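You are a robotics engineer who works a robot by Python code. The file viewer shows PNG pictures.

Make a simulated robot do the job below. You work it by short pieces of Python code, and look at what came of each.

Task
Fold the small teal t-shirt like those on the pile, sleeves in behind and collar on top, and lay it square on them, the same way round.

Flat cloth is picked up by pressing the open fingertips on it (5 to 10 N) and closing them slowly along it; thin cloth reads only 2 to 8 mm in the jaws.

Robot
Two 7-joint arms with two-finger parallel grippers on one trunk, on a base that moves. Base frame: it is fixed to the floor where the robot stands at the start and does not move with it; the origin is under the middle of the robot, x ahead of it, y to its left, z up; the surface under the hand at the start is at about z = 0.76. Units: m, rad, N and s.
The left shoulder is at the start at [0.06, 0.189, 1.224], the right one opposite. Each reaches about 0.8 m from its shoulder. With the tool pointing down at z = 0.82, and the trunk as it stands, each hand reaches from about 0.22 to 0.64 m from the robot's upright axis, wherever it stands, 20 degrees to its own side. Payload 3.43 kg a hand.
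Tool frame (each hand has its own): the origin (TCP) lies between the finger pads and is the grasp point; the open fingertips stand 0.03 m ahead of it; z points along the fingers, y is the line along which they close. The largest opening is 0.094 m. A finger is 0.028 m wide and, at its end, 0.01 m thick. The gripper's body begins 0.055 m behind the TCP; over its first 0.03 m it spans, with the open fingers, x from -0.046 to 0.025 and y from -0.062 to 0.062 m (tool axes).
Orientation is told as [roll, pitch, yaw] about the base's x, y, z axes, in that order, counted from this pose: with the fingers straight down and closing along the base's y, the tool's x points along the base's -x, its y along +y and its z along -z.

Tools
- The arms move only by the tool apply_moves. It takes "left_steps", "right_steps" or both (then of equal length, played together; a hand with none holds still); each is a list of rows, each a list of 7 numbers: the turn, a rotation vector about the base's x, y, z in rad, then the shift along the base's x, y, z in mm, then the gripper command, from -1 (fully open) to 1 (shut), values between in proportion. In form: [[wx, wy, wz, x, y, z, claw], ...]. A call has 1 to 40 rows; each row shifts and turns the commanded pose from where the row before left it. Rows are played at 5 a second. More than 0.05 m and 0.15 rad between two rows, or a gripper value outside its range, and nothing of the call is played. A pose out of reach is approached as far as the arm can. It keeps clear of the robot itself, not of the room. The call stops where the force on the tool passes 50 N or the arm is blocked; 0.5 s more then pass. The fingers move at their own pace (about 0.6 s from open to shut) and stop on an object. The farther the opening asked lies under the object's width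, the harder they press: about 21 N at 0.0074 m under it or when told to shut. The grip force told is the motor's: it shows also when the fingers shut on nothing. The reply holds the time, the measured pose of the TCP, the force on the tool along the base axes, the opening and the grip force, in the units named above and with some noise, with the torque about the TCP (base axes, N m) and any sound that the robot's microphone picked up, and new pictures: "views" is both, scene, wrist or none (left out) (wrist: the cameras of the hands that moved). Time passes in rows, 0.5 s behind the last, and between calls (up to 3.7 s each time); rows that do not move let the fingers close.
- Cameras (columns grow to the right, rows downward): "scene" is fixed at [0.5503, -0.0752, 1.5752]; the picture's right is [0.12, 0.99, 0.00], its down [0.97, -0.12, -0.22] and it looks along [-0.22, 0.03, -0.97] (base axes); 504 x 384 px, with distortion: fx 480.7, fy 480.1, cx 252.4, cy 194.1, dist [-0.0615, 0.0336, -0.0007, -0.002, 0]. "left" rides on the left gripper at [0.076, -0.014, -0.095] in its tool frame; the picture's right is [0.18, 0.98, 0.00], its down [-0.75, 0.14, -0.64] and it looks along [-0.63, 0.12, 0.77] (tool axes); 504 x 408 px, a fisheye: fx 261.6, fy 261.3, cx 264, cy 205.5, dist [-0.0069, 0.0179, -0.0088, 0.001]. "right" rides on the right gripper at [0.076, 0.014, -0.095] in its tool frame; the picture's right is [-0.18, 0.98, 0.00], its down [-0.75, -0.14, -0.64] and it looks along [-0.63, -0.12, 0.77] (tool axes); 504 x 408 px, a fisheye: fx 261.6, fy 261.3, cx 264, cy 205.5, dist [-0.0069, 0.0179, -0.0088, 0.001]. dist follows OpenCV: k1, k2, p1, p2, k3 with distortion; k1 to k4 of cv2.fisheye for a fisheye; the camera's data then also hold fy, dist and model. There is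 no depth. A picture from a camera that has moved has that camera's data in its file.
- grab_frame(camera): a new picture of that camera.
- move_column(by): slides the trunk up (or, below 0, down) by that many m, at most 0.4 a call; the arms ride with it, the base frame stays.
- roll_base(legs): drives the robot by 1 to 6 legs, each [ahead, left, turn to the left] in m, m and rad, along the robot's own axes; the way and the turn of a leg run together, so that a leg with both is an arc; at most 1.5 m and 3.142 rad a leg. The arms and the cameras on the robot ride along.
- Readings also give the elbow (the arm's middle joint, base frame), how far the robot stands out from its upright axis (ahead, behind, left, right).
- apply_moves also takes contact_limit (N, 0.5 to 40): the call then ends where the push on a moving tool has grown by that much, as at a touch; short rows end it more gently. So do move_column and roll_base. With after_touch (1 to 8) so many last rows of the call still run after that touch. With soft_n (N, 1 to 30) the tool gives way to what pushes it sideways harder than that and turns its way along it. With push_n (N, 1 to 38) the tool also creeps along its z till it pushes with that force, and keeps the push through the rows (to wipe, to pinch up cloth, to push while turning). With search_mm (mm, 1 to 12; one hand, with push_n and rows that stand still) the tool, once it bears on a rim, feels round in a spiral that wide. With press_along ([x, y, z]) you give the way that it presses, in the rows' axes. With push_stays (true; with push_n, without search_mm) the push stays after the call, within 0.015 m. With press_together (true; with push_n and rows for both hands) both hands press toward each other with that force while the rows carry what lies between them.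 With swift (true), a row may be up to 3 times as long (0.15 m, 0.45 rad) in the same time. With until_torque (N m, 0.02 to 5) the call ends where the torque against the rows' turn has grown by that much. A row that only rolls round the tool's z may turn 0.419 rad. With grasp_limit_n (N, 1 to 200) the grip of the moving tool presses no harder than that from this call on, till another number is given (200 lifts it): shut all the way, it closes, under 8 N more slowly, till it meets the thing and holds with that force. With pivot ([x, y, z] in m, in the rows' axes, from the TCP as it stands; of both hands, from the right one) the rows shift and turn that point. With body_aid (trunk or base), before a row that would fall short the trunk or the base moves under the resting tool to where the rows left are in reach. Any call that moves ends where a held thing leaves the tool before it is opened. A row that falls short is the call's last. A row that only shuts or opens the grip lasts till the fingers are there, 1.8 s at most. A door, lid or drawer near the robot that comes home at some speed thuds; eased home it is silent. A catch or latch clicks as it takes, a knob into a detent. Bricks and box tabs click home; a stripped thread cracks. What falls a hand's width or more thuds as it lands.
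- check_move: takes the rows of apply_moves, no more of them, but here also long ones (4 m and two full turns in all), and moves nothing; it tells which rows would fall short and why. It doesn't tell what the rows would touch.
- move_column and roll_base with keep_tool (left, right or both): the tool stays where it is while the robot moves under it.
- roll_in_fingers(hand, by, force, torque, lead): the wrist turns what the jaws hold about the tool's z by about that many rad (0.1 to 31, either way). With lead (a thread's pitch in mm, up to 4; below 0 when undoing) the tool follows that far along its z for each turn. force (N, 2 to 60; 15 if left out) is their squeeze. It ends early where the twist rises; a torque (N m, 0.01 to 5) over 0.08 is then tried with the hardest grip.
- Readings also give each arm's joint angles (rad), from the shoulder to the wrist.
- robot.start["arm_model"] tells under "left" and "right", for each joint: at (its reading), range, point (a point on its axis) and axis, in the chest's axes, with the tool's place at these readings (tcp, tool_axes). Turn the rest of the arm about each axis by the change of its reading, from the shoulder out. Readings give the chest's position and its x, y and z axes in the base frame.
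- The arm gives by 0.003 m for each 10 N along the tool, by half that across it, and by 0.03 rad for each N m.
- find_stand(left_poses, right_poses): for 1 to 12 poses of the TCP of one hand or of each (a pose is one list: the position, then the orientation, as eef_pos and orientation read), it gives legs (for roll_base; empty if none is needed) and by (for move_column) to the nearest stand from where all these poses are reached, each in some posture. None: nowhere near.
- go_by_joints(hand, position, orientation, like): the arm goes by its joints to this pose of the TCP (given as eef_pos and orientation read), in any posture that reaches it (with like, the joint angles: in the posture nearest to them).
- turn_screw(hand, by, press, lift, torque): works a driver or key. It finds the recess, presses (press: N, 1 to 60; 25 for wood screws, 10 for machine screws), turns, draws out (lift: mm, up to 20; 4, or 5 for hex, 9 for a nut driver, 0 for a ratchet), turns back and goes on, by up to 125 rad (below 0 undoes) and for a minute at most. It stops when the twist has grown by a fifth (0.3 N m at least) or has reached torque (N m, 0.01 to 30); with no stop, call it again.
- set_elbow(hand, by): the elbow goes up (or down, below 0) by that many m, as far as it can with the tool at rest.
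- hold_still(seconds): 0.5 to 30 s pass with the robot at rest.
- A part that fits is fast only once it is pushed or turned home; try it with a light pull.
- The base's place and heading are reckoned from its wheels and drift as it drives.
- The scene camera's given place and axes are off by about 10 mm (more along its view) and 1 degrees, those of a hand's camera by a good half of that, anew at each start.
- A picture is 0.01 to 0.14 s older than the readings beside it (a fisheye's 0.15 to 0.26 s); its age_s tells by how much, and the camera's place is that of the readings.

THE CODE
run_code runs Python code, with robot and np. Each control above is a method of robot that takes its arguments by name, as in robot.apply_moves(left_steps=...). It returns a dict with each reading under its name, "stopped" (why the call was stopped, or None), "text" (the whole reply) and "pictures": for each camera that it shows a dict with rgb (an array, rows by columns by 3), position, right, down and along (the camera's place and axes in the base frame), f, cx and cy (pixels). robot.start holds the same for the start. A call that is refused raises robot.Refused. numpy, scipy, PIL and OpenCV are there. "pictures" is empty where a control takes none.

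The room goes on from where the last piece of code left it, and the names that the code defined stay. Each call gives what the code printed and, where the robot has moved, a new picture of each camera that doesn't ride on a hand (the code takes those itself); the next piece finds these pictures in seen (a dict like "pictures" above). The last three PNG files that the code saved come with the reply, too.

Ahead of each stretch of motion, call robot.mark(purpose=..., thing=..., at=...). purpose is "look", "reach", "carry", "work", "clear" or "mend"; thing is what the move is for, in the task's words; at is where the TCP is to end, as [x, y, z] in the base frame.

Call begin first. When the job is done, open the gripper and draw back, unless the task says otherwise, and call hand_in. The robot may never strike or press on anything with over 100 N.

Request:
begin()

```text
The code runs in /workdir/runs/start0.
time_s: 0.0
left_eef_pos: [0.4075, 0.0747, 1.0105]
left_orientation: [-0.003, 0.0, 0.009]
left_force: [0.0, 0.0, 0.0]
left_torque: [0.0, 0.0, 0.0]
left_opening: 0.0941
left_grasp_force: 0.1
left_joint angles: [-0.316, 0.447, 0.422, 1.812, 0.009, 0.457, 0.318]
left_elbow: [0.2621, 0.1229, 1.443]
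right_eef_pos: [0.3546, -0.2146, 1.0341]
right_orientation: [0.0, 0.005, -0.003]
right_force: [0.0, 0.0, 0.0]
right_torque: [0.0, 0.0, 0.0]
right_opening: 0.0941
right_grasp_force: 0.1
right_joint angles: [0.086, 0.3, 0.342, 2.15, -0.002, 0.353, -0.082]
right_elbow: [0.229, -0.203, 1.482]
trunk travel left (down, up): [-0.796, 0.194]
robot x, y, heading: [0.0021, -0.0024, 0.004]
stands out: [0.46, 0.23, 0.27, 0.27]
chest position: [0.0018, -0.0003, 1.2241]
chest axes: [[1.0, 0.0, -0.0015], [0.0, 1.0, 0.0004], [0.0015, -0.0004, 1.0]]
at 0 s; pictures: scene
```

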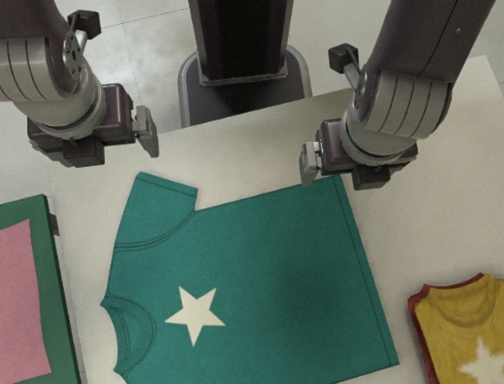

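```python
import numpy as np, cv2
from PIL import Image
print(robot.start.keys())
print(robot.start['arm_model'])
def save(p,name,s=2):
    im=Image.fromarray(p['rgb']); im=im.resize((im.width*s,im.height*s),Image.LANCZOS); im.save(name)
P={}
for c in ['scene','left','right']:
    r=robot.grab_frame(camera=c)
    p=r['pictures'][c]; P[c]=p
    print(c,{k:v for k,v in p.items() if k!='rgb'})
    save(p,c+'0.png')
```

```text
dict_keys(['stopped', 'text', 'time_s', 'left_eef_pos', 'left_orientation', 'left_force', 'left_torque', 'left_opening', 'left_grasp_force', 'left_joint angles', 'left_elbow', 'right_eef_pos', 'right_orientation', 'right_force', 'right_torque', 'right_opening', 'right_grasp_force', 'right_joint angles', 'right_elbow', 'trunk travel left (down, up)', 'robot x, y, heading', 'stands out', 'chest position', 'chest axes', 'pictures', 'arm_model'])
{'left': {'at': [-0.31573, 0.44768, 0.42202, 1.81165, 0.00855, 0.45745, 0.31748], 'range': [[-2.25147, 2.25147], [-0.31416, 2.70526], [-0.45379, 1.65806], [0.03491, 2.56563], [-2.86234, 2.86234], [-2.00713, 0.95993], [-3.00197, 3.00197]], 'point': [[0.0583, 0.1893, -0.0996], [0.0582, 0.1893, 0.0004], [0.1233, 0.1681, 0.1436], [0.2598, 0.1235, 0.2198], [0.3259, 0.1019, 0.1577], [0.4038, 0.0764, -0.0069], [0.4041, 0.0761, -0.0769]], 'axis': [[-0.0015, 0.0004, 1.0], [0.3105, 0.9506, 0.0001], [0.3105, 0.9506, 0.0001], [0.3105, 0.9506, 0.0001], [-0.4236, 0.1383, 0.8952], [0.3033, 0.9529, -0.0037], [-0.003, 0.0049, 1.0]], 'slides': [False, False, False, False, False, False, False], 'tcp': [0.4045, 0.0754, -0.2119], 'tool_axes': [[-1.0, -0.0094, -0.003], [-0.0094, 0.9999, -0.0049], [0.003, -0.0049, -1.0]]}, 'right': {'at': [0.08622, 0.30037, 0.34174, 2.15094, -0.00157, 0.35291, -0.08221], 'range': [[-2.25147, 2.25147],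 [-0.31416, 2.70526], [-0.45379, 1.65806], [0.03491, 2.56563], [-2.86234, 2.86234], [-2.00713, 0.95993], [-3.00197, 3.00197]], 'point': [[0.0583, -0.1884, -0.0994], [0.0582, -0.1883, 0.0006], [0.1047, -0.1923, 0.1523], [0.227, -0.2028, 0.2589], [0.289, -0.2082, 0.1894], [0.3519, -0.2137, 0.0167], [0.3517, -0.2138, -0.0533]], 'axis': [[0.0015, -0.0004, -1.0], [0.0862, 0.9963, -0.0003], [0.0862, 0.9963, -0.0003], [0.0862, 0.9963, -0.0003], [0.3417, -0.0298, -0.9393], [0.0848, 0.9964, -0.0008], [-0.0029, -0.0006, -1.0]], 'slides': [False, False, False, False, False, False, False], 'tcp': [0.3513, -0.2138, -0.1883], 'tool_axes': [[-1.0, 0.0027, 0.0029], [0.0026, 1.0, -0.0006], [-0.0029, -0.0006, -1.0]]}}
scene {'position': array([ 0.5503, -0.0752,  1.5752]), 'right': array([0.1201, 0.9928, 0.    ]), 'down': array([ 0.968 , -0.1171, -0.2221]), 'along': array([-0.2204,  0.0267, -0.975 ]), 'f': 480.7, 'cx': 252.4, 'cy': 194.1, 'fy': 480.1, 'dist': array([-0.0615,  0.0336, -0.0007, -0.002 ,  0.    ]), 'model': 'radial', 'age_s': 0.101}
left {'position': array([0.3321, 0.06  , 1.1056]), 'right': array([-0.1933,  0.9811, -0.0036]), 'down': array([0.7523, 0.1505, 0.6415]), 'along': array([ 0.6298,  0.1212, -0.7672]), 'f': 261.6, 'cx': 264.0, 'cy': 205.5, 'fy': 261.3, 'dist': array([-0.0069,  0.0179, -0.0088,  0.001 ]), 'model': 'fisheye', 'age_s': 0.189}
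right {'position': array([ 0.2791, -0.2014,  1.1286]), 'right': array([ 1.868e-01,  9.824e-01, -6.000e-04]), 'down': array([ 0.7572, -0.1436,  0.6374]), 'along': array([ 0.626 , -0.1195, -0.7706]), 'f': 261.6, 'cx': 264.0, 'cy': 205.5, 'fy': 261.3, 'dist': array([-0.0069,  0.0179, -0.0088,  0.001 ]), 'model': 'fisheye', 'age_s': 0.229}
at 0 s; pictures: scene0.png, left0.png, right0.png
```

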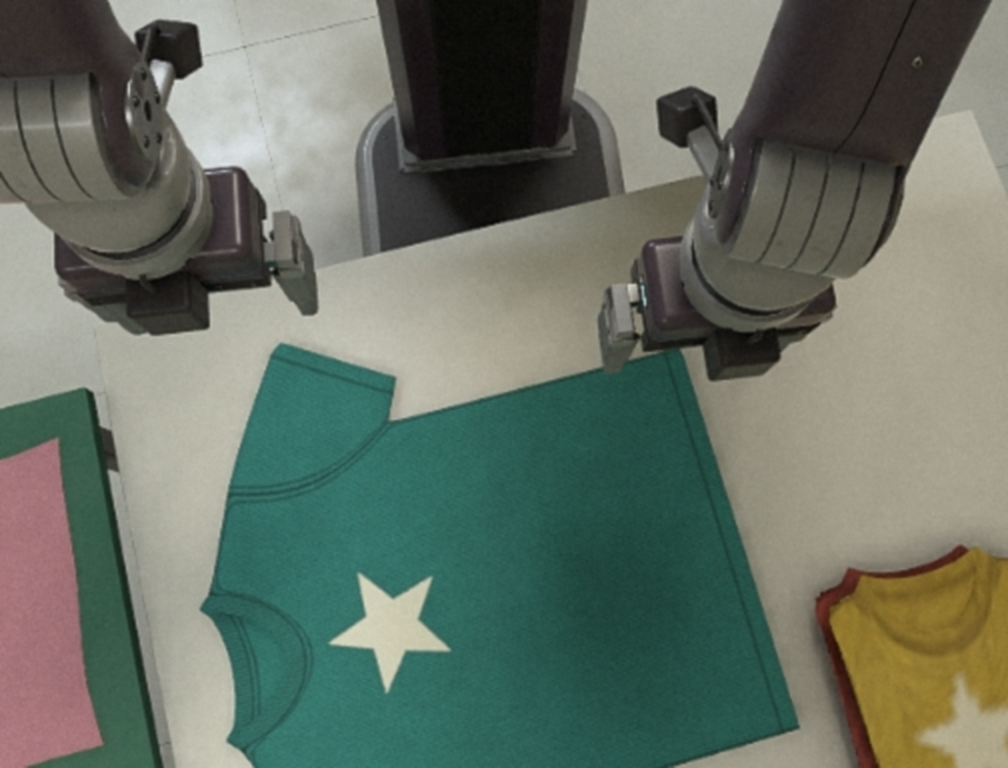

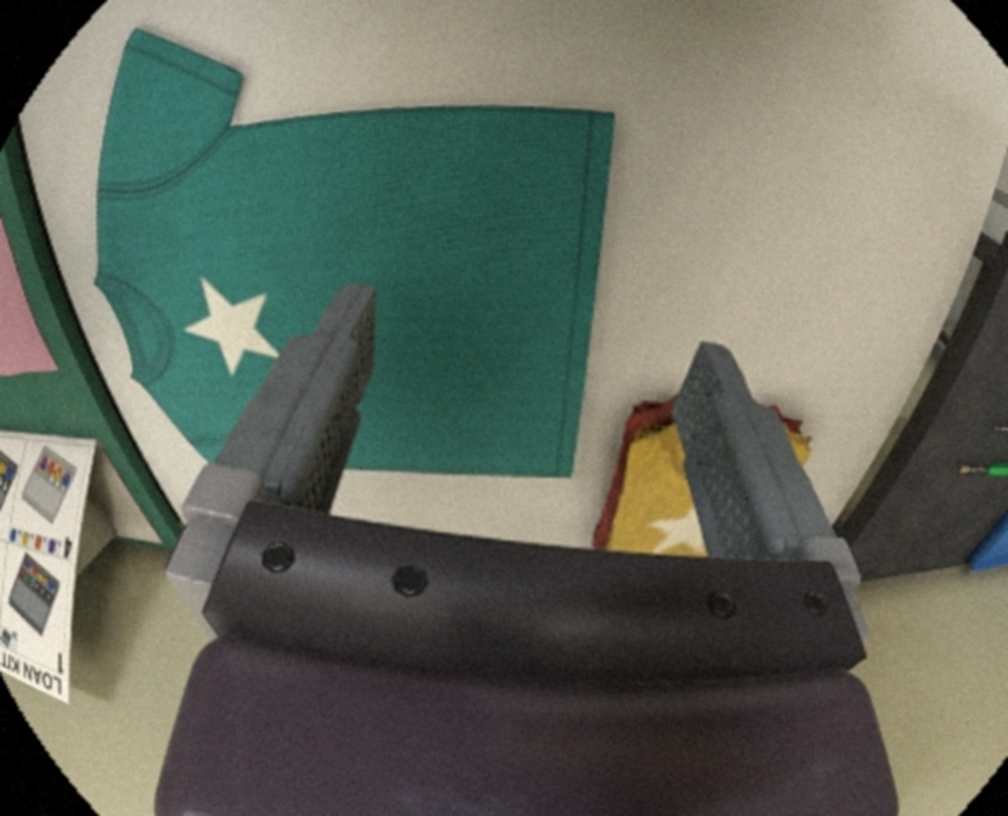

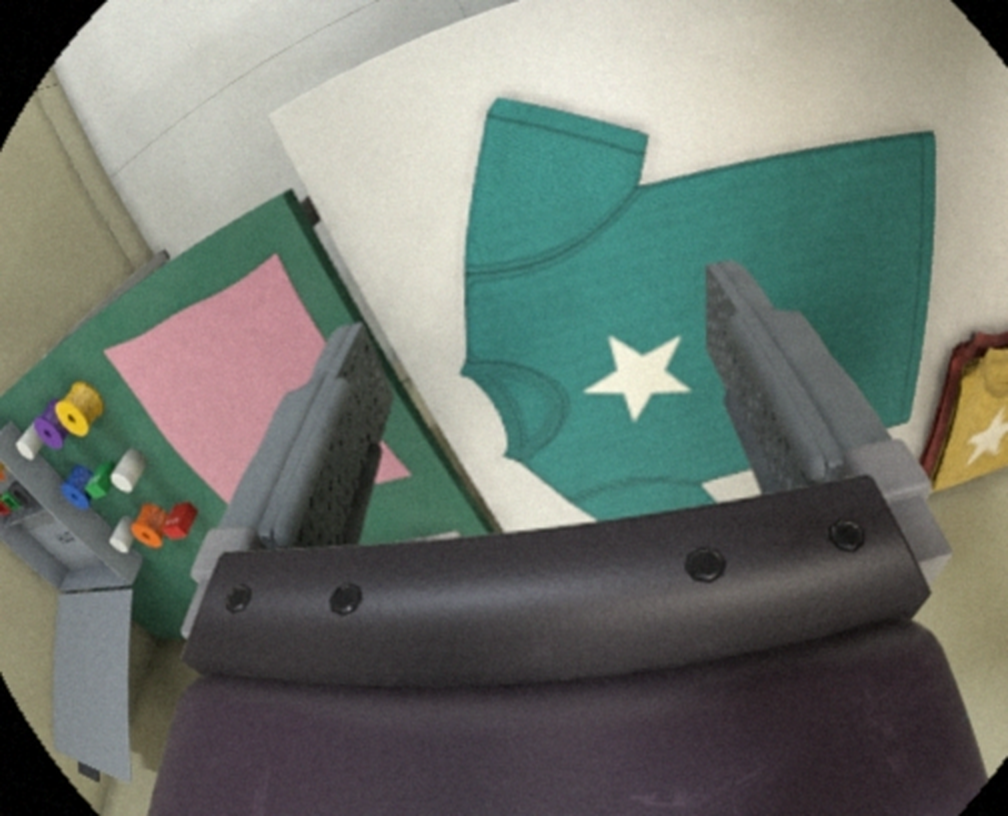

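```python
def proj(p,X):
    X=np.asarray(X,float); sh=X.shape[:-1]; X=X.reshape(-1,3)-p['position']
    x=X@p['right']; y=X@p['down']; z=X@p['along']
    d=p['dist']
    if p['model']=='fisheye':
        r=np.hypot(x,y); th=np.arctan2(r,z)
        td=th*(1+d[0]*th**2+d[1]*th**4+d[2]*th**6+d[3]*th**8)
        s=td/np.maximum(r,1e-9); u=x*s; v=y*s
        bad=th>1.35
    else:
        a=x/z;b=y/z;r2=a*a+b*b
        k=1+d[0]*r2+d[1]*r2**2+d[4]*r2**3
        u=a*k+2*d[2]*a*b+d[3]*(r2+2*a*a); v=b*k+d[2]*(r2+2*b*b)+2*d[3]*a*b
        bad=(z<=0)|(r2>1)
    U=np.stack([u*p['f']+p['cx'],v*p['fy']+p['cy']],-1); U[bad]=-1e3
    return U.reshape(sh+(2,))
def ray(p,uv):
    K=np.array([[p['f'],0,p['cx']],[0,p['fy'],p['cy']],[0,0,1]])
    pts=np.array(uv,float).reshape(-1,1,2)
    if p['model']=='fisheye':
        n=cv2.fisheye.undistortPoints(pts,K,np.array(p['dist'],float).reshape(4,1))
    else:
        n=cv2.undistortPoints(pts,K,np.array(p['dist'],float))
    n=n.reshape(-1,2)
    D=n[:,:1]*p['right']+n[:,1:]*p['down']+p['along']
    return D/np.linalg.norm(D,axis=1,keepdims=True)
def bp(p,uv,z=0.76):
    D=ray(p,uv); t=(z-p['position'][2])/D[:,2]
    return p['position']+D*t[:,None]
def ortho(p,name,z=0.76,xr=(0.15,0.95),yr=(-0.5,0.55),res=0.001,grid=0.05,marks=None):
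    # rows: x growing down, columns: y growing right
    xs=np.arange(xr[0],xr[1],res); ys=np.arange(yr[0],yr[1],res)
    X,Y=np.meshgrid(xs,ys,indexing='ij')
    U=proj(p,np.stack([X,Y,np.full_like(X,z)],-1)).astype(np.float32)
    im=cv2.remap(p['rgb'],U[...,0],U[...,1],cv2.INTER_CUBIC)
    raw=im.copy()
    if grid:
        ov=im.copy()
        for g in np.arange(np.ceil(xr[0]/grid)*grid,xr[1],grid):
            r=int(round((g-xr[0])/res)); cv2.line(ov,(0,r),(im.shape[1],r),(255,255,255),1)
        for g in np.arange(np.ceil(yr[0]/grid)*grid,yr[1],grid):
            c=int(round((g-yr[0])/res)); cv2.line(ov,(c,0),(c,im.shape[0]),(255,255,255),1)
        im=cv2.addWeighted(im,0.75,ov,0.25,0)
        for g in np.arange(np.ceil(xr[0]/grid)*grid,xr[1],grid):
            r=int(round((g-xr[0])/res)); cv2.putText(im,'%.2f'%g,(2,r+4),0,0.38,(255,0,0),1)
        for g in np.arange(np.ceil(yr[0]/grid)*grid,yr[1],grid):
            c=int(round((g-yr[0])/res)); cv2.putText(im,'%.2f'%g,(c-16,10),0,0.35,(255,0,0),1)
    if marks is not None:
        for m in marks:
            cv2.circle(im,(int(round((m[1]-yr[0])/res)),int(round((m[0]-xr[0])/res))),3,(255,0,255),-1)
    if name: Image.fromarray(im).save(name)
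    return raw
for c in P: ortho(P[c],'o_'+c+'.png')
```

```text
at 0 s; pictures: o_scene.png, o_left.png, o_right.png
```

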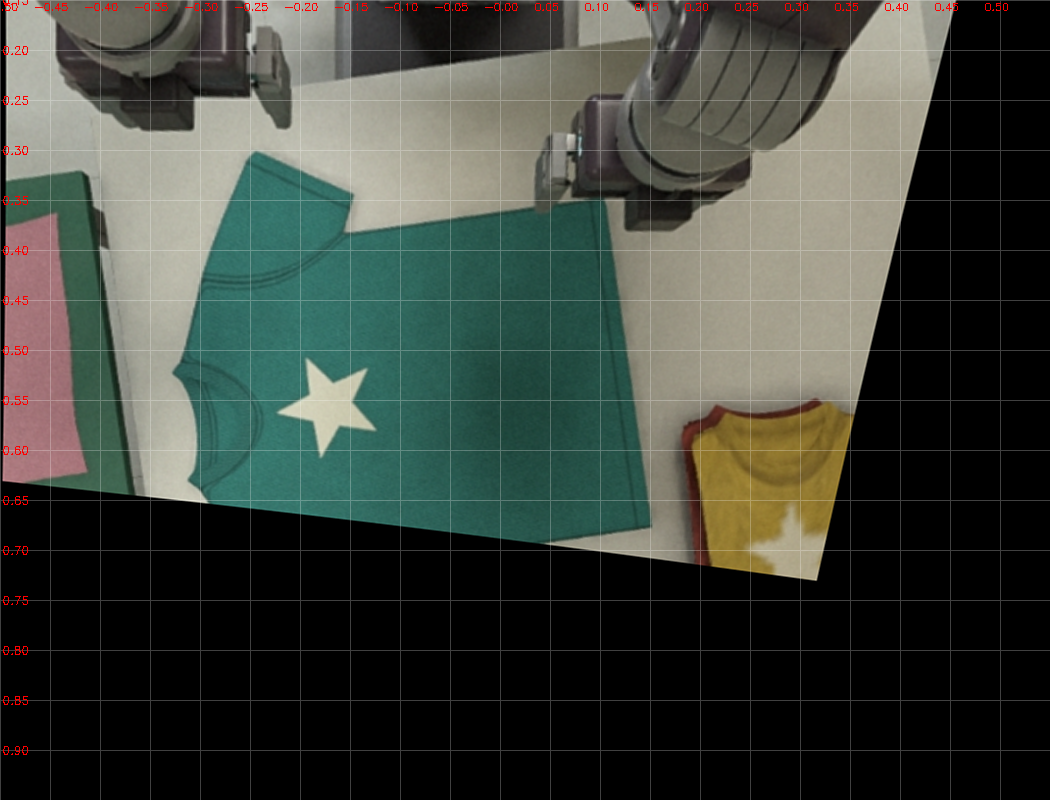

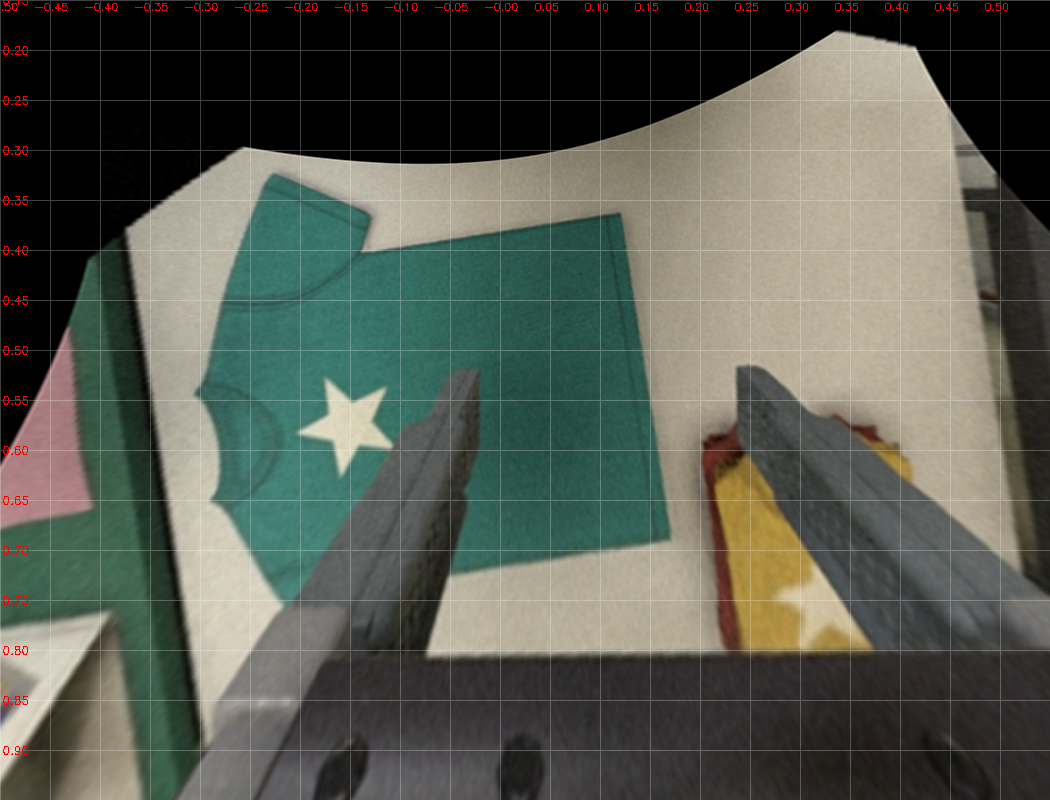

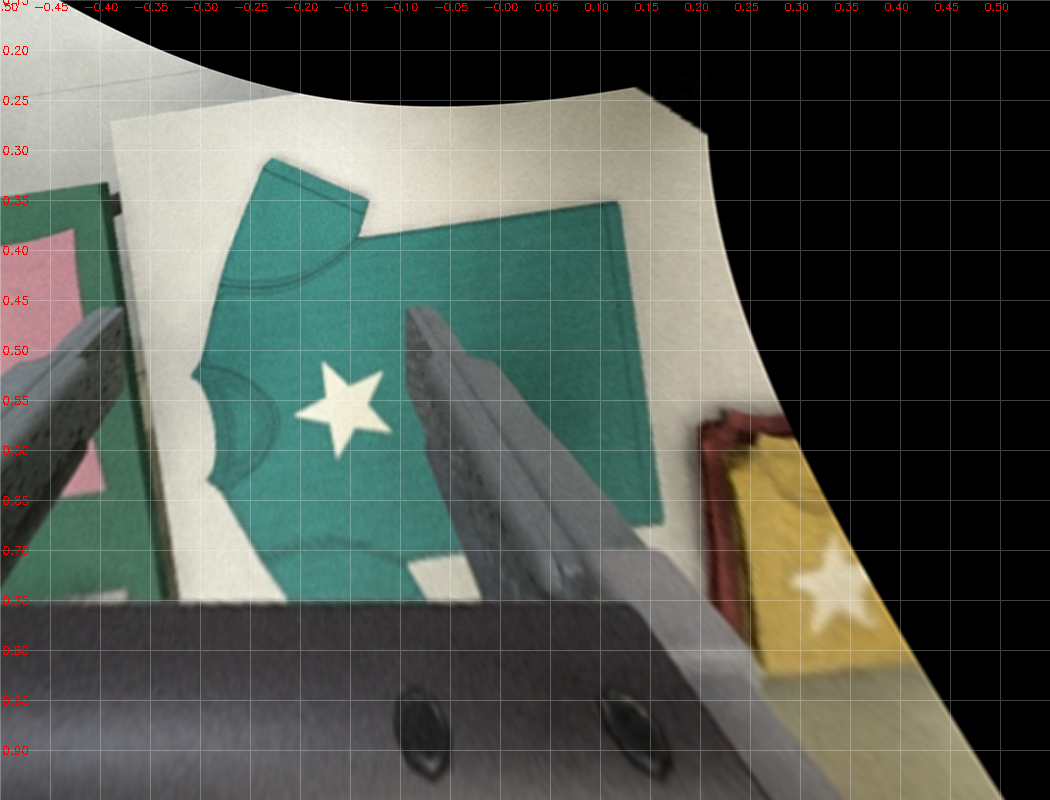

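```python
def avg(c,n=6):
    ps=[robot.grab_frame(camera=c)['pictures'][c] for i in range(n)]
    p=dict(ps[-1]); p['rgb']=np.mean([q['rgb'].astype(float) for q in ps],0).round().astype(np.uint8)
    for k in ['position','right','down','along']: p[k]=np.mean([q[k] for q in ps],0)
    return p
P0={c:avg(c) for c in ['scene','left','right']}
def crop(p,box,s,name=None,gamma=1.0):
    a=p['rgb']
    if gamma!=1: a=(255*(a/255.)**gamma).astype(np.uint8)
    im=Image.fromarray(a).crop(box); im=im.resize((im.width*s,im.height*s),Image.BICUBIC)
    if name: im.save(name)
    return im
a=[ortho(P0[c],None,z=0.79,xr=(0.5,0.85),yr=(0.13,0.45),res=0.0007) for c in P0]
Image.fromarray(np.hstack(a)).save('pile.png')
crop(P0['left'],(380,40,504,320),4,'l_edge.png',0.6)
crop(P0['scene'],(150,0,350,150),5,'base.png',0.5)
print(bp(P0['scene'],[(487,56),(182,128),(312,97)]))
print(bp(P0['right'],[(135,58),(255,0)]))
print(robot.hold_still.__doc__)
```

```text
[[ 0.15251522  0.42221831  0.76      ]
 [ 0.22963647 -0.16386389  0.76      ]
 [ 0.19799483  0.07743328  0.76      ]]
[[ 0.27339323 -0.38926175  0.76      ]
 [ 0.24231178 -0.20629464  0.76      ]]
None
at 0 s; pictures: pile.png, l_edge.png, base.png
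```

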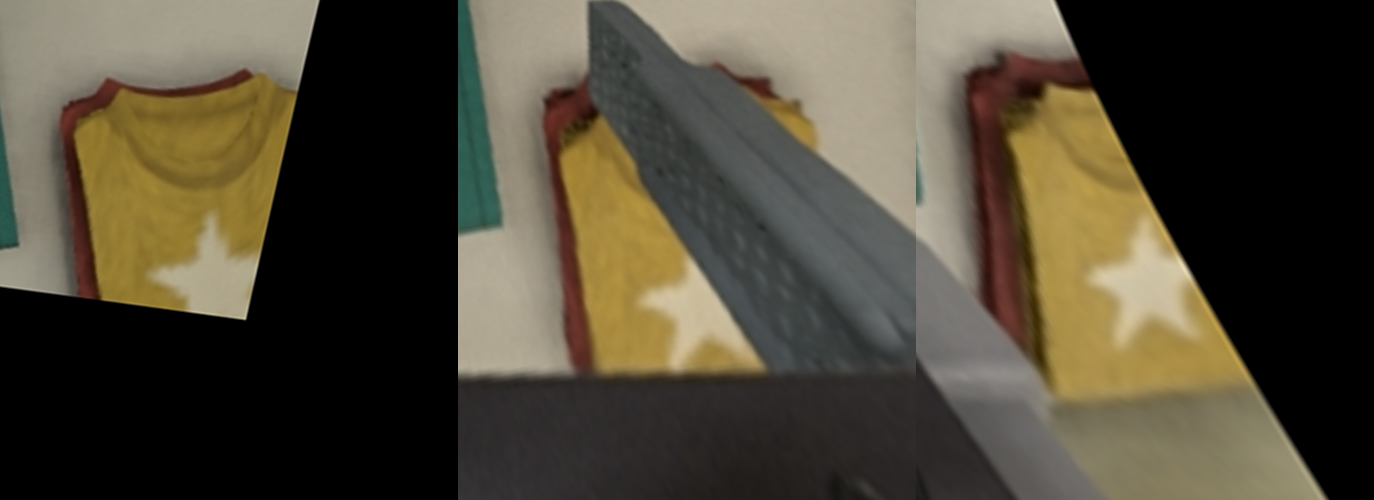

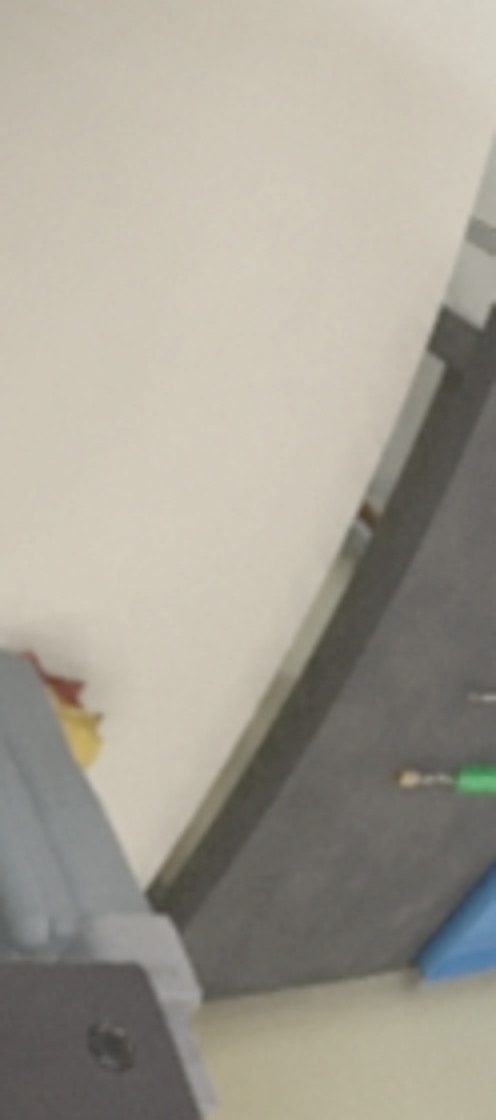

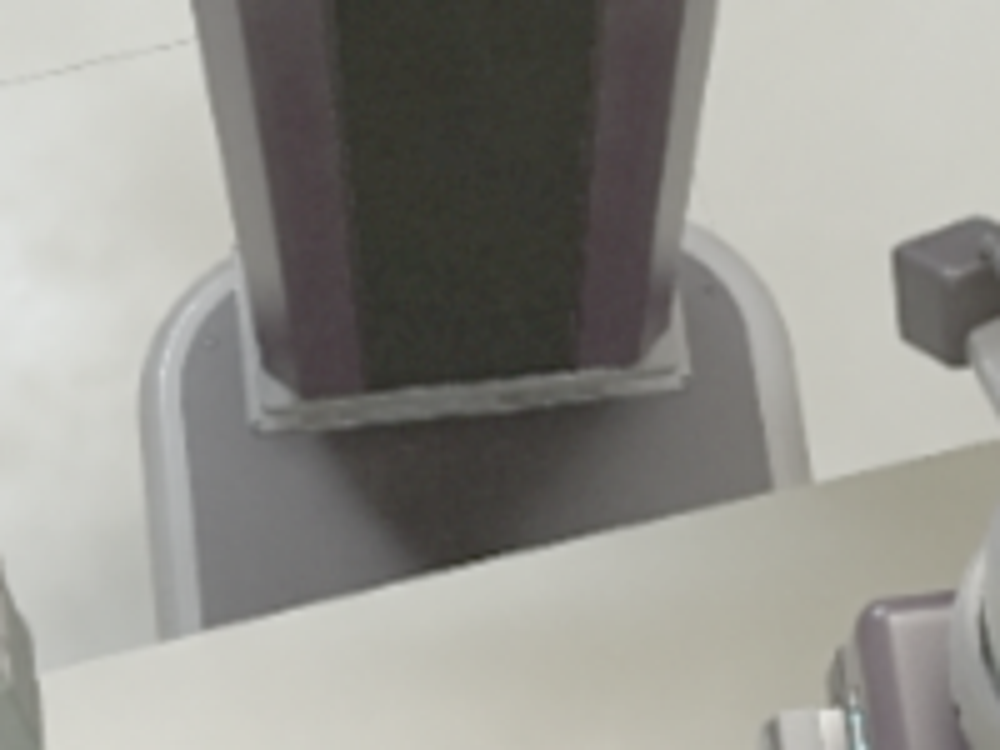

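```python
def tealmask(im):
    a=im.astype(float); return ((a[...,1]-a[...,0])/(a.sum(-1)+1)>0.10)&(a[...,2]>a[...,0]*1.25)
res=0.0005; xr=(0.27,0.85); yr=(-0.36,0.2)
for c in P0:
    im=ortho(P0[c],None,z=0.76,xr=xr,yr=yr,res=res)
    m=tealmask(im).astype(np.uint8)
    m=cv2.morphologyEx(m,cv2.MORPH_OPEN,np.ones((3,3),np.uint8))
    cs,_=cv2.findContours(m,cv2.RETR_EXTERNAL,cv2.CHAIN_APPROX_NONE)
    cs=sorted(cs,key=cv2.contourArea)[::-1]
    print(c)
    for k in cs[:2]:
        if cv2.contourArea(k)<3000: continue
        ap=cv2.approxPolyDP(k,5,True)[:,0]
        print([(round(xr[0]+q[1]*res,3),round(yr[0]+q[0]*res,3)) for q in ap.tolist()])
from scipy.spatial.transform import Rotation as Rot
AM=robot.start['arm_model']
def fk(h,q,full=False):
    m=AM[h]; T=np.eye(4); pts=[]
    for i in range(7):
        a=np.array(m['axis'][i]); a=a/np.linalg.norm(a); p=np.array(m['point'][i])
        pts.append(T[:3,:3]@p+T[:3,3])
        R=Rot.from_rotvec(a*(q[i]-m['at'][i])).as_matrix()
        A=np.eye(4); A[:3,:3]=R; A[:3,3]=p-R@p
        T=T@A
    tcp=T[:3,:3]@np.array(m['tcp'])+T[:3,3]; Rt=T[:3,:3]@np.array(m['tool_axes']).T
    return (tcp,Rt,np.array(pts)) if full else (tcp,Rt)
print(fk('left',AM['left']['at']))
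r=robot.check_move(left_steps=[[0,0,0,150,100,-220,-1]]); print(r['text']); print(r.keys())
```

```text
scene
[(0.306, -0.25), (0.399, -0.289), (0.502, -0.316), (0.521, -0.327), (0.54, -0.313), (0.569, -0.304), (0.605, -0.302), (0.631, -0.31), (0.641, -0.298), (0.654, -0.291), (0.694, 0.04), (0.675, 0.15), (0.359, 0.106), (0.348, 0.101), (0.355, 0.056), (0.364, 0.045), (0.359, 0.029), (0.384, -0.153), (0.38, -0.157), (0.349, -0.148), (0.344, -0.15), (0.303, -0.238), (0.302, -0.245)]
left
[(0.329, -0.231), (0.434, -0.272), (0.526, -0.293), (0.544, -0.302), (0.555, -0.292), (0.592, -0.279), (0.623, -0.278), (0.649, -0.284), (0.657, -0.272), (0.753, -0.214), (0.747, -0.204), (0.604, -0.113), (0.6, -0.117), (0.598, -0.138), (0.627, -0.16), (0.593, -0.17), (0.585, -0.203), (0.577, -0.199), (0.563, -0.175), (0.532, -0.177), (0.528, -0.173), (0.548, -0.148), (0.536, -0.115), (0.54, -0.113), (0.571, -0.125), (0.591, -0.105), (0.575, -0.093), (0.568, -0.074), (0.522, -0.047), (0.518, -0.038), (0.52, -0.021), (0.593, -0.02), (0.639, -0.035), (0.656, -0.032), (0.712, -0.048), (0.72, -0.046), (0.686, 0.167), (0.365, 0.119), (0.403, -0.138), (0.364, -0.132), (0.325, -0.226)]
right
[(0.315, -0.235), (0.404, -0.272), (0.507, -0.297), (0.525, -0.307), (0.533, -0.299), (0.548, -0.291), (0.578, -0.284), (0.606, -0.283), (0.631, -0.29), (0.641, -0.277), (0.709, -0.238), (0.75, -0.21), (0.754, -0.198), (0.75, -0.092), (0.752, -0.078), (0.712, -0.094), (0.698, -0.039), (0.612, -0.072), (0.581, -0.076), (0.54, -0.093), (0.457, -0.092), (0.456, -0.074), (0.459, -0.067), (0.505, -0.031), (0.512, -0.006), (0.673, 0.13), (0.669, 0.159), (0.657, 0.16), (0.364, 0.12), (0.353, 0.115), (0.388, -0.141), (0.35, -0.134), (0.308, -0.228)]
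[(0.641, -0.354), (0.654, -0.355), (0.644, -0.36), (0.742, -0.36), (0.714, -0.348), (0.706, -0.351), (0.675, -0.35), (0.68, -0.353), (0.677, -0.355), (0.669, -0.35)]
(array([ 0.4045,  0.0754, -0.2119]), array([[-1.    , -0.0094,  0.003 ],
       [-0.0094,  0.9999, -0.0049],
       [-0.003 , -0.0049, -1.    ]]))
every row is in reach
dict_keys(['stopped', 'text', 'every row is in reach', 'pictures'])
at 0 s; pictures: scene
```

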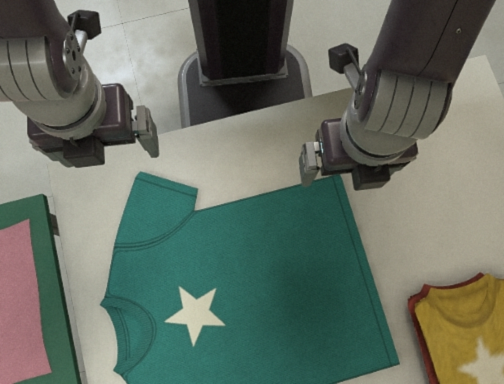

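```python
R0=np.diag([-1.,1.,-1.]); D=np.deg2rad
def ori(yaw,tilt=0,az=0):
    # yaw of the tool; then lean the fingers by tilt toward the azimuth az (deg)
    R=Rot.from_euler('z',yaw,degrees=True).as_matrix()@R0
    ax=np.array([np.sin(D(az)),-np.cos(D(az)),0])
    return Rot.from_rotvec(ax*D(tilt)).as_matrix()@R
def rpy(R): return Rot.from_matrix(R@R0.T).as_euler('xyz')
S={'r':robot.start}
def pose(h):
    r=S['r']; return np.array(r[h+'_eef_pos']),Rot.from_euler('xyz',r[h+'_orientation']).as_matrix()@R0
def claw(o): return float(np.clip(1-2*o/0.094,-1,1))
def rows_from(start,seq):
    p,R=start; out=[]
    for (q,Q,c) in seq:
        w=Rot.from_matrix(Q@R.T).as_rotvec()
        out.append([float(v) for v in w]+[float(v) for v in (np.array(q)-p)*1000]+[float(c)]); p=np.array(q);R=Q
    return out
def slerp(A,B,t): return Rot.from_rotvec(Rot.from_matrix(B@A.T).as_rotvec()*t).as_matrix()@A
def ease(n,k=0.35):
    t=(np.arange(n)+0.5)/n; v=np.minimum(1,np.minimum(t,1-t)/(k/2+1e-9)+0.15); s=np.cumsum(v); return s/s[-1]
def line(a,b,n,c0,c1=None,k=0.35):
    c1=c0 if c1 is None else c1
    return [(a[0]+(np.array(b[0])-a[0])*t,slerp(a[1],b[1],t),c0+(c1-c0)*t) for t in ease(n,k)]
def show(r):
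    print('t',r.get('time_s'),'stopped',r['stopped'])
    for h in ['left','right']:
        if h+'_eef_pos' in r: print(h,r[h+'_eef_pos'],np.round(np.rad2deg(r[h+'_orientation']),1),'F',r[h+'_force'],'open',r[h+'_opening'],'g',r[h+'_grasp_force'],'q',r[h+'_joint angles'])
def go(L=None,Rr=None,check=False,**kw):
    a={}
    if L is not None: a['left_steps']=rows_from(pose('left'),L)
    if Rr is not None: a['right_steps']=rows_from(pose('right'),Rr)
    if check:
        r=robot.check_move(**a); print(r['text']); return r
    r=robot.apply_moves(**a,**kw); S['r']={**S['r'],**r}; show(r); return r
th=D(8.3); A=np.array([np.cos(th),np.sin(th),0]); B=np.array([-np.sin(th),np.cos(th),0]); Z=np.array([0,0,1.])
O=np.array([0.516,0.14,0.76])
def sh(a,b,h): return O+a*A+b*B+h*Z
def both(a,h,tilt,c,rot=0,db=0):
    # fingertip middle of the pair at (a,h), turned by rot about the pair's middle
    m=sh(a,-0.2085+db,h); az=8.3+rot; Bv=np.array([-np.sin(D(az)),np.cos(D(az)),0])
    RL=ori(az-90,tilt,az); RR=ori(az+90,tilt,az)
    return (m+Bv*0.1865-RL[:,2]*0.03,RL,c),(m-Bv*0.1865-RR[:,2]*0.03,RR,c)
for rot in [0,-15,-25]:
    W=[both(-0.087,0.05,0,0),both(-0.087,0.0,0,0),both(-0.08,0.15,15,1),both(-0.15,0.335,30,1,rot),both(0.05,0.145,30,1,rot),both(-0.10,0.02,45,1,rot),both(-0.14,0.03,45,1,rot),both(-0.14,0.12,20,1,rot)]
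    L=[w[0] for w in W]; Rr=[w[1] for w in W]
    m=sh(-0.037,-0.2085,0.03); az=8.3+rot; Av=np.array([np.cos(D(az)),np.sin(D(az)),0])
    L+=[(m-Av*0.065+Z*0.08,ori(az),0),(m-Av*0.065,ori(az),0)]
    Rr+=[(m+Av*0.065+Z*0.08,ori(az+179),0),(m+Av*0.065,ori(az+179),0)]
    print(rot); go(L,Rr,check=True)
```

```text
0
right hand would fall short: row 6, 7, 8, 9, 10 (row 6: joint 3, 7 at its end (1 is at the shoulder); short by 0.132 m and 0.175 rad; another posture of the arm reaches the last pose; with body_aid the robot looks for a place from which the rows are in reach)
-15
left hand would fall short: row 6, 7, 8 (row 6: joint 3 at its end (1 is at the shoulder); short by 0.131 m and 0.175 rad; another posture of the arm reaches the last pose; with body_aid the robot looks for a place from which the rows are in reach)
right hand would fall short: row 6, 9, 10 (row 6: joint 3 at its end (1 is at the shoulder); short by 0.161 m and 0.209 rad; another posture of the arm reaches the last pose; with body_aid the robot looks for a place from which the rows are in reach)
-25
right hand would fall short: row 4, 9, 10 (row 4: joint 2, 7 at its end (1 is at the shoulder); short by 0.036 m and 0.087 rad; another posture of the arm reaches the last pose; with body_aid the robot looks for a place from which the rows are in reach)
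at 0 s; pictures: scene
```

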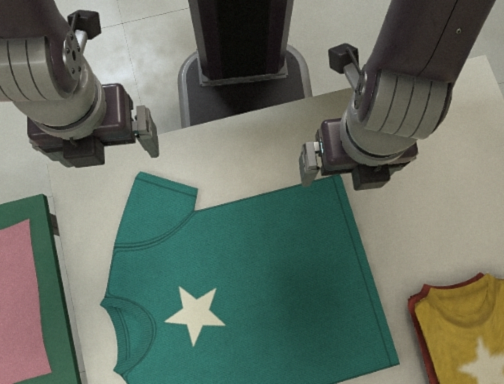

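```python
def ik_all(h,p,R,chest=(0.002,0,1.224),head=0.0):
    m=AM[h]; rg=np.array(m['range'])
    Rc=Rot.from_euler('z',head).as_matrix()
    p=Rc.T@(np.array(p)-np.array(chest)); R=Rc.T@R
    pt=np.array(m['point']); s=pt[1]
    l1=np.linalg.norm(pt[2]-pt[1]); l2=np.linalg.norm(pt[3]-pt[2])
    w=p-R[:,2]*0.205-s; r=np.hypot(w[0],w[1]); az=np.arctan2(w[1],w[0])
    # link angles from the vertical at the start
    def ang(v): return np.arctan2(np.hypot(v[0],v[1]),v[2])
    o1=ang(pt[2]-pt[1])-m['at'][1]; o2=ang(pt[3]-pt[2])-sum(m['at'][1:3]); o3=ang(pt[5]-pt[3])-sum(m['at'][1:4]); l3=np.linalg.norm(pt[5]-pt[3])
    out=[]
    for phi in np.arange(0.8,3.9,0.02):
        e=np.array([r-l3*np.sin(phi+o3),w[2]-l3*np.cos(phi+o3)]); d=np.linalg.norm(e)
        if d>l1+l2: continue
        b=np.arccos(np.clip((d*d-l1*l1-l2*l2)/(2*l1*l2),-1,1))
        for sg in [1,-1]:
            a1=np.arctan2(e[0],e[1])-np.arctan2(l2*np.sin(sg*b),l1+l2*np.cos(sg*b)); a2=a1+sg*b
            q2=a1-o1; q3=a2-o2-q2; q4=phi-q2-q3
            if not(rg[1,0]<q2<rg[1,1] and rg[2,0]<q3<rg[2,1] and rg[3,0]<q4<rg[3,1]): continue
            f=np.array([np.sin(phi)*np.cos(az),np.sin(phi)*np.sin(az),np.cos(phi)]); n=np.array([-np.sin(az),np.cos(az),0]); u=np.cross(n,f)
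            t=R[:,2]; q6=np.arccos(np.clip(t@f,-1,1)); q5=np.arctan2(t@n,t@u)
            if abs(q5)>np.pi/2: q5-=np.sign(q5)*np.pi; q6=-q6
            if rg[5,0]<q6<rg[5,1]: out.append([az,q2,q3,q4,q5,q6,phi])
    return np.array(out)
def rep(h,p,R,**k):
    o=ik_all(h,p,R,**k)
    if len(o)==0: return 'none'
    return 'az %.0f phi %.2f..%.2f q5 %.2f..%.2f q6 %.2f..%.2f'%(np.rad2deg(o[0,0]),o[:,6].min(),o[:,6].max(),o[:,4].min(),o[:,4].max(),o[:,5].min(),o[:,5].max())
rot=-20
W=[both(-0.087,0.0,0,0),both(-0.08,0.15,10,1,rot/2),both(-0.13,0.335,30,1,rot),both(0.06,0.145,30,1,rot),both(-0.09,0.02,45,1,rot),both(-0.13,0.03,45,1,rot)]
for cz in [1.224,1.3]:
  for w in W:
    print(np.round(w[0][0],3),rep('left',w[0][0],w[0][1],chest=(0,0,cz)),'|',np.round(w[1][0],3),rep('right',w[1][0],w[1][1],chest=(0,0,cz)))
for rot in [-18,-20,-22]:
    W=[both(-0.087,0.05,0,0),both(-0.087,0.0,0,0),both(-0.08,0.15,10,1,rot/2),both(-0.13,0.335,30,1,rot),both(0.06,0.145,30,1,rot),both(-0.09,0.02,45,1,rot),both(-0.13,0.03,45,1,rot),both(-0.13,0.12,10,1,rot)]
    L=[w[0] for w in W]; Rr=[w[1] for w in W]
    m=sh(-0.027,-0.2085,0.03); az=8.3+rot; Av=np.array([np.cos(D(az)),np.sin(D(az)),0])
    L+=[(m-Av*0.065+Z*0.08,ori(az),0),(m-Av*0.065,ori(az),0)]
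    Rr+=[(m+Av*0.065+Z*0.08,ori(az+180),0),(m+Av*0.065,ori(az+180),0)]
    print(rot); go(L,Rr,check=True)
```

```text
[0.433 0.106 0.79 ] az -13 phi 2.50..3.02 q5 0.00..0.00 q6 0.12..0.64 | [ 0.487 -0.263  0.79 ] az -10 phi 2.40..2.82 q5 0.00..0.00 q6 0.32..0.74
[0.467 0.109 0.94 ] az -12 phi 2.38..2.86 q5 0.06..0.28 q6 0.11..0.59 | [ 0.456 -0.264  0.94 ] az -12 phi 2.42..2.90 q5 0.06..0.41 q6 0.08..0.55
[0.441 0.101 1.121] az -14 phi 2.40..2.62 q5 -1.46..0.72 q6 -0.02..0.22 | [ 0.365 -0.265  1.121] az -15 phi 2.60..2.72 q5 -1.53..1.00 q6 -0.11..0.03
[0.629 0.128 0.931] az -5 phi 2.16..2.60 q5 -1.23..-0.13 q6 0.06..0.46 | [ 0.553 -0.237  0.931] az -4 phi 2.38..2.86 q5 -1.54..1.30 q6 -0.25..0.25
[0.474 0.108 0.801] az -11 phi 2.94..3.42 q5 0.01..0.02 q6 -1.06..-0.58 | [ 0.398 -0.258  0.801] az -11 phi 3.24..3.70 q5 0.00..0.01 q6 -1.34..-0.88
[0.435 0.102 0.811] az -14 phi 3.10..3.56 q5 -0.04..-0.03 q6 -1.20..-0.74 | [ 0.359 -0.263  0.811] az -16 phi 3.38..3.86 q5 -0.06..-0.05 q6 -1.50..-1.02
[0.433 0.106 0.79 ] az -13 phi 2.58..3.02 q5 0.00..0.00 q6 0.12..0.56 | [ 0.487 -0.263  0.79 ] az -10 phi 2.46..2.80 q5 0.00..0.00 q6 0.34..0.68
[0.467 0.109 0.94 ] az -12 phi 2.48..2.98 q5 -1.25..1.26 q6 -0.03..0.49 | [ 0.456 -0.264  0.94 ] az -12 phi 2.54..3.02 q5 -1.24..1.26 q6 -0.06..0.43
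[0.441 0.101 1.121] az -14 phi 2.54..2.92 q5 -1.46..0.72 q6 -0.30..0.08 | [ 0.365 -0.265  1.121] az -15 phi 2.80..3.10 q5 -0.16..-0.06 q6 -0.48..-0.18
[0.629 0.128 0.931] az -5 phi 2.28..2.66 q5 -1.55..1.26 q6 -0.07..0.35 | [ 0.553 -0.237  0.931] az -4 phi 2.42..2.96 q5 -1.54..1.30 q6 -0.34..0.21
[0.474 0.108 0.801] az -11 phi 2.86..3.38 q5 0.01..0.02 q6 -1.02..-0.50 | [ 0.398 -0.258  0.801] az -11 phi 3.16..3.64 q5 0.00..0.01 q6 -1.28..-0.80
[0.435 0.102 0.811] az -14 phi 3.02..3.52 q5 -0.04..-0.03 q6 -1.16..-0.66 | [ 0.359 -0.263  0.811] az -16 phi 3.32..3.78 q5 -0.07..-0.05 q6 -1.42..-0.96
-18
left hand would fall short: row 9, 10 (row 9: joint 7 at its end (1 is at the shoulder); short by 0.148 m and 1.431 rad; another posture of the arm reaches the last pose; with body_aid the robot looks for a place from which the rows are in reach)
right hand would fall short: row 9, 10 (row 9: joint 5 at its end (1 is at the shoulder); short by 0.165 m and 0.925 rad; another posture of the arm reaches the last pose; with body_aid the robot looks for a place from which the rows are in reach)
-20
left hand would fall short: row 6, 8, 9, 10 (row 6: the arm can't take that pose from this posture; short by 0.201 m and 0.262 rad; another posture of the arm reaches the last pose; with body_aid the robot looks for a place from which the rows are in reach)
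right hand would fall short: row 9, 10 (row 9: joint 5 at its end (1 is at the shoulder); short by 0.166 m and 0.925 rad; another posture of the arm reaches the last pose; with body_aid the robot looks for a place from which the rows are in reach)
-22
left hand would fall short: row 6, 7, 8 (row 6: joint 3 at its end (1 is at the shoulder); short by 0.108 m and 0.14 rad; another posture of the arm reaches the last pose; with body_aid the robot looks for a place from which the rows are in reach)
at 0 s; pictures: scene
```

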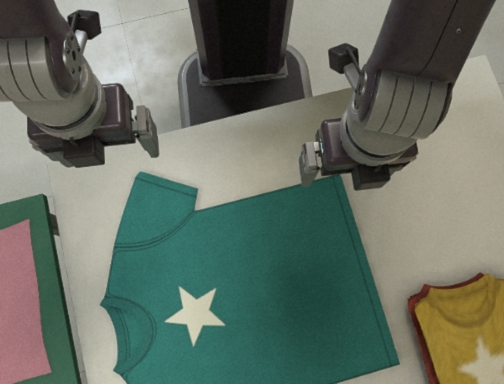

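```python
def shoulder(h):
    r=S['r']; c=np.array(r['chest position']); Rc=np.array(r['chest axes']).T
    return c+Rc@np.array(AM[h]['point'][1])
def tip_pose(h,tip,yaw,tilt,sho=None):
    s=shoulder(h) if sho is None else sho
    az=np.rad2deg(np.arctan2(tip[1]-s[1],tip[0]-s[0])); R=ori(yaw,tilt,az)
    return (np.array(tip)-R[:,2]*0.03,R)
HALF=[0.1865]
def both(a,h,tilt,c,rot=0,db=0):
    m=sh(a,-0.2085+db,h); az=8.3+rot; Bv=np.array([-np.sin(D(az)),np.cos(D(az)),0])
    return tip_pose('left',m+Bv*HALF[0],az-90,tilt)+(c,),tip_pose('right',m-Bv*HALF[0],az+90,tilt)+(c,)
def interp(K,ns):
    out=[]
    for k0,k1,n in zip(K[:-1],K[1:],ns):
        for t in np.arange(1,n+1)/n: out.append(tuple(np.array(k0)+(np.array(k1)-np.array(k0))*t))
    return out
for rot in [-18,-20,-24]:
    K=[(-0.087,0,0,0,0),(-0.07,0.15,0,1,rot/3),(-0.14,0.335,8,1,rot),(0.05,0.145,18,1,rot),(-0.10,0.02,40,1,rot),(-0.13,0.025,40,1,rot),(-0.13,0.10,0,1,rot)]
    W=[both(-0.087,0.05,0,0),both(*K[0])]+[both(*k) for k in interp(K,[2,3,5,12,1,8])]
    L=[w[0] for w in W]; Rr=[w[1] for w in W]
    m=sh(-0.037,-0.2085,0.03); az=8.3+rot; Av=np.array([np.cos(D(az)),np.sin(D(az)),0])
    L+=[(m-Av*0.065+Z*0.08,ori(az),0),(m-Av*0.065,ori(az),0)]
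    Rr+=[(m+Av*0.065+Z*0.08,ori(az+180),0),(m+Av*0.065,ori(az+180),0)]
    print(rot,len(L)); go(L,Rr,check=True)
```

```text
-18 35
every row is in reach
-20 35
every row is in reach
-24 35
every row is in reach
at 0 s; pictures: scene
```

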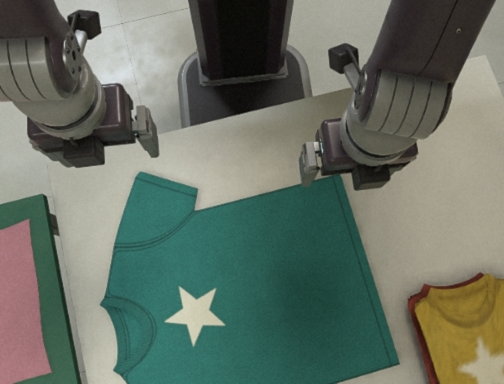

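```python
OP=0.056
l,r_=both(-0.087,0.04,0,claw(OP))
robot.mark(purpose='reach',thing='teal t-shirt, near fold line at shoulder and hem',at=[float(v) for v in both(-0.087,0,0,0)[1][0]])
n=14
r=go(line(pose('left'),l,n,-1,claw(OP)),line(pose('right'),r_,n,-1,claw(OP)))
P1={c:avg(c,4) for c in ['scene','left','right']}
Image.fromarray(np.hstack([cv2.resize(P1[c]['rgb'],None,fx=1.6,fy=1.6,interpolation=cv2.INTER_CUBIC) for c in ['left','right']])).save('w.png')
ortho(P1['left'],'ol.png',xr=(0.25,0.75),yr=(-0.15,0.3),res=0.0006,marks=[l[0]])
ortho(P1['right'],'or.png',xr=(0.25,0.75),yr=(-0.42,0.03),res=0.0006,marks=[r_[0]])
```

```text
t 4.2 stopped None
left [0.4323, 0.105, 0.8307] [ -0.3   0.1 -81.7] F [0.2, 0.1, -0.2] open 0.0559 g 0.2 q [-0.222, 0.967, 0.511, 1.463, 0.002, 0.206, -1.206]
right [0.485, -0.2627, 0.8308] [ 0.   0.  98.2] F [0.1, 0.0, 0.2] open 0.0559 g 0.0 q [0.171, 1.122, 0.314, 1.361, 0.0, 0.342, -1.885]
at 4 s; pictures: scene, w.png, ol.png, or.png
```

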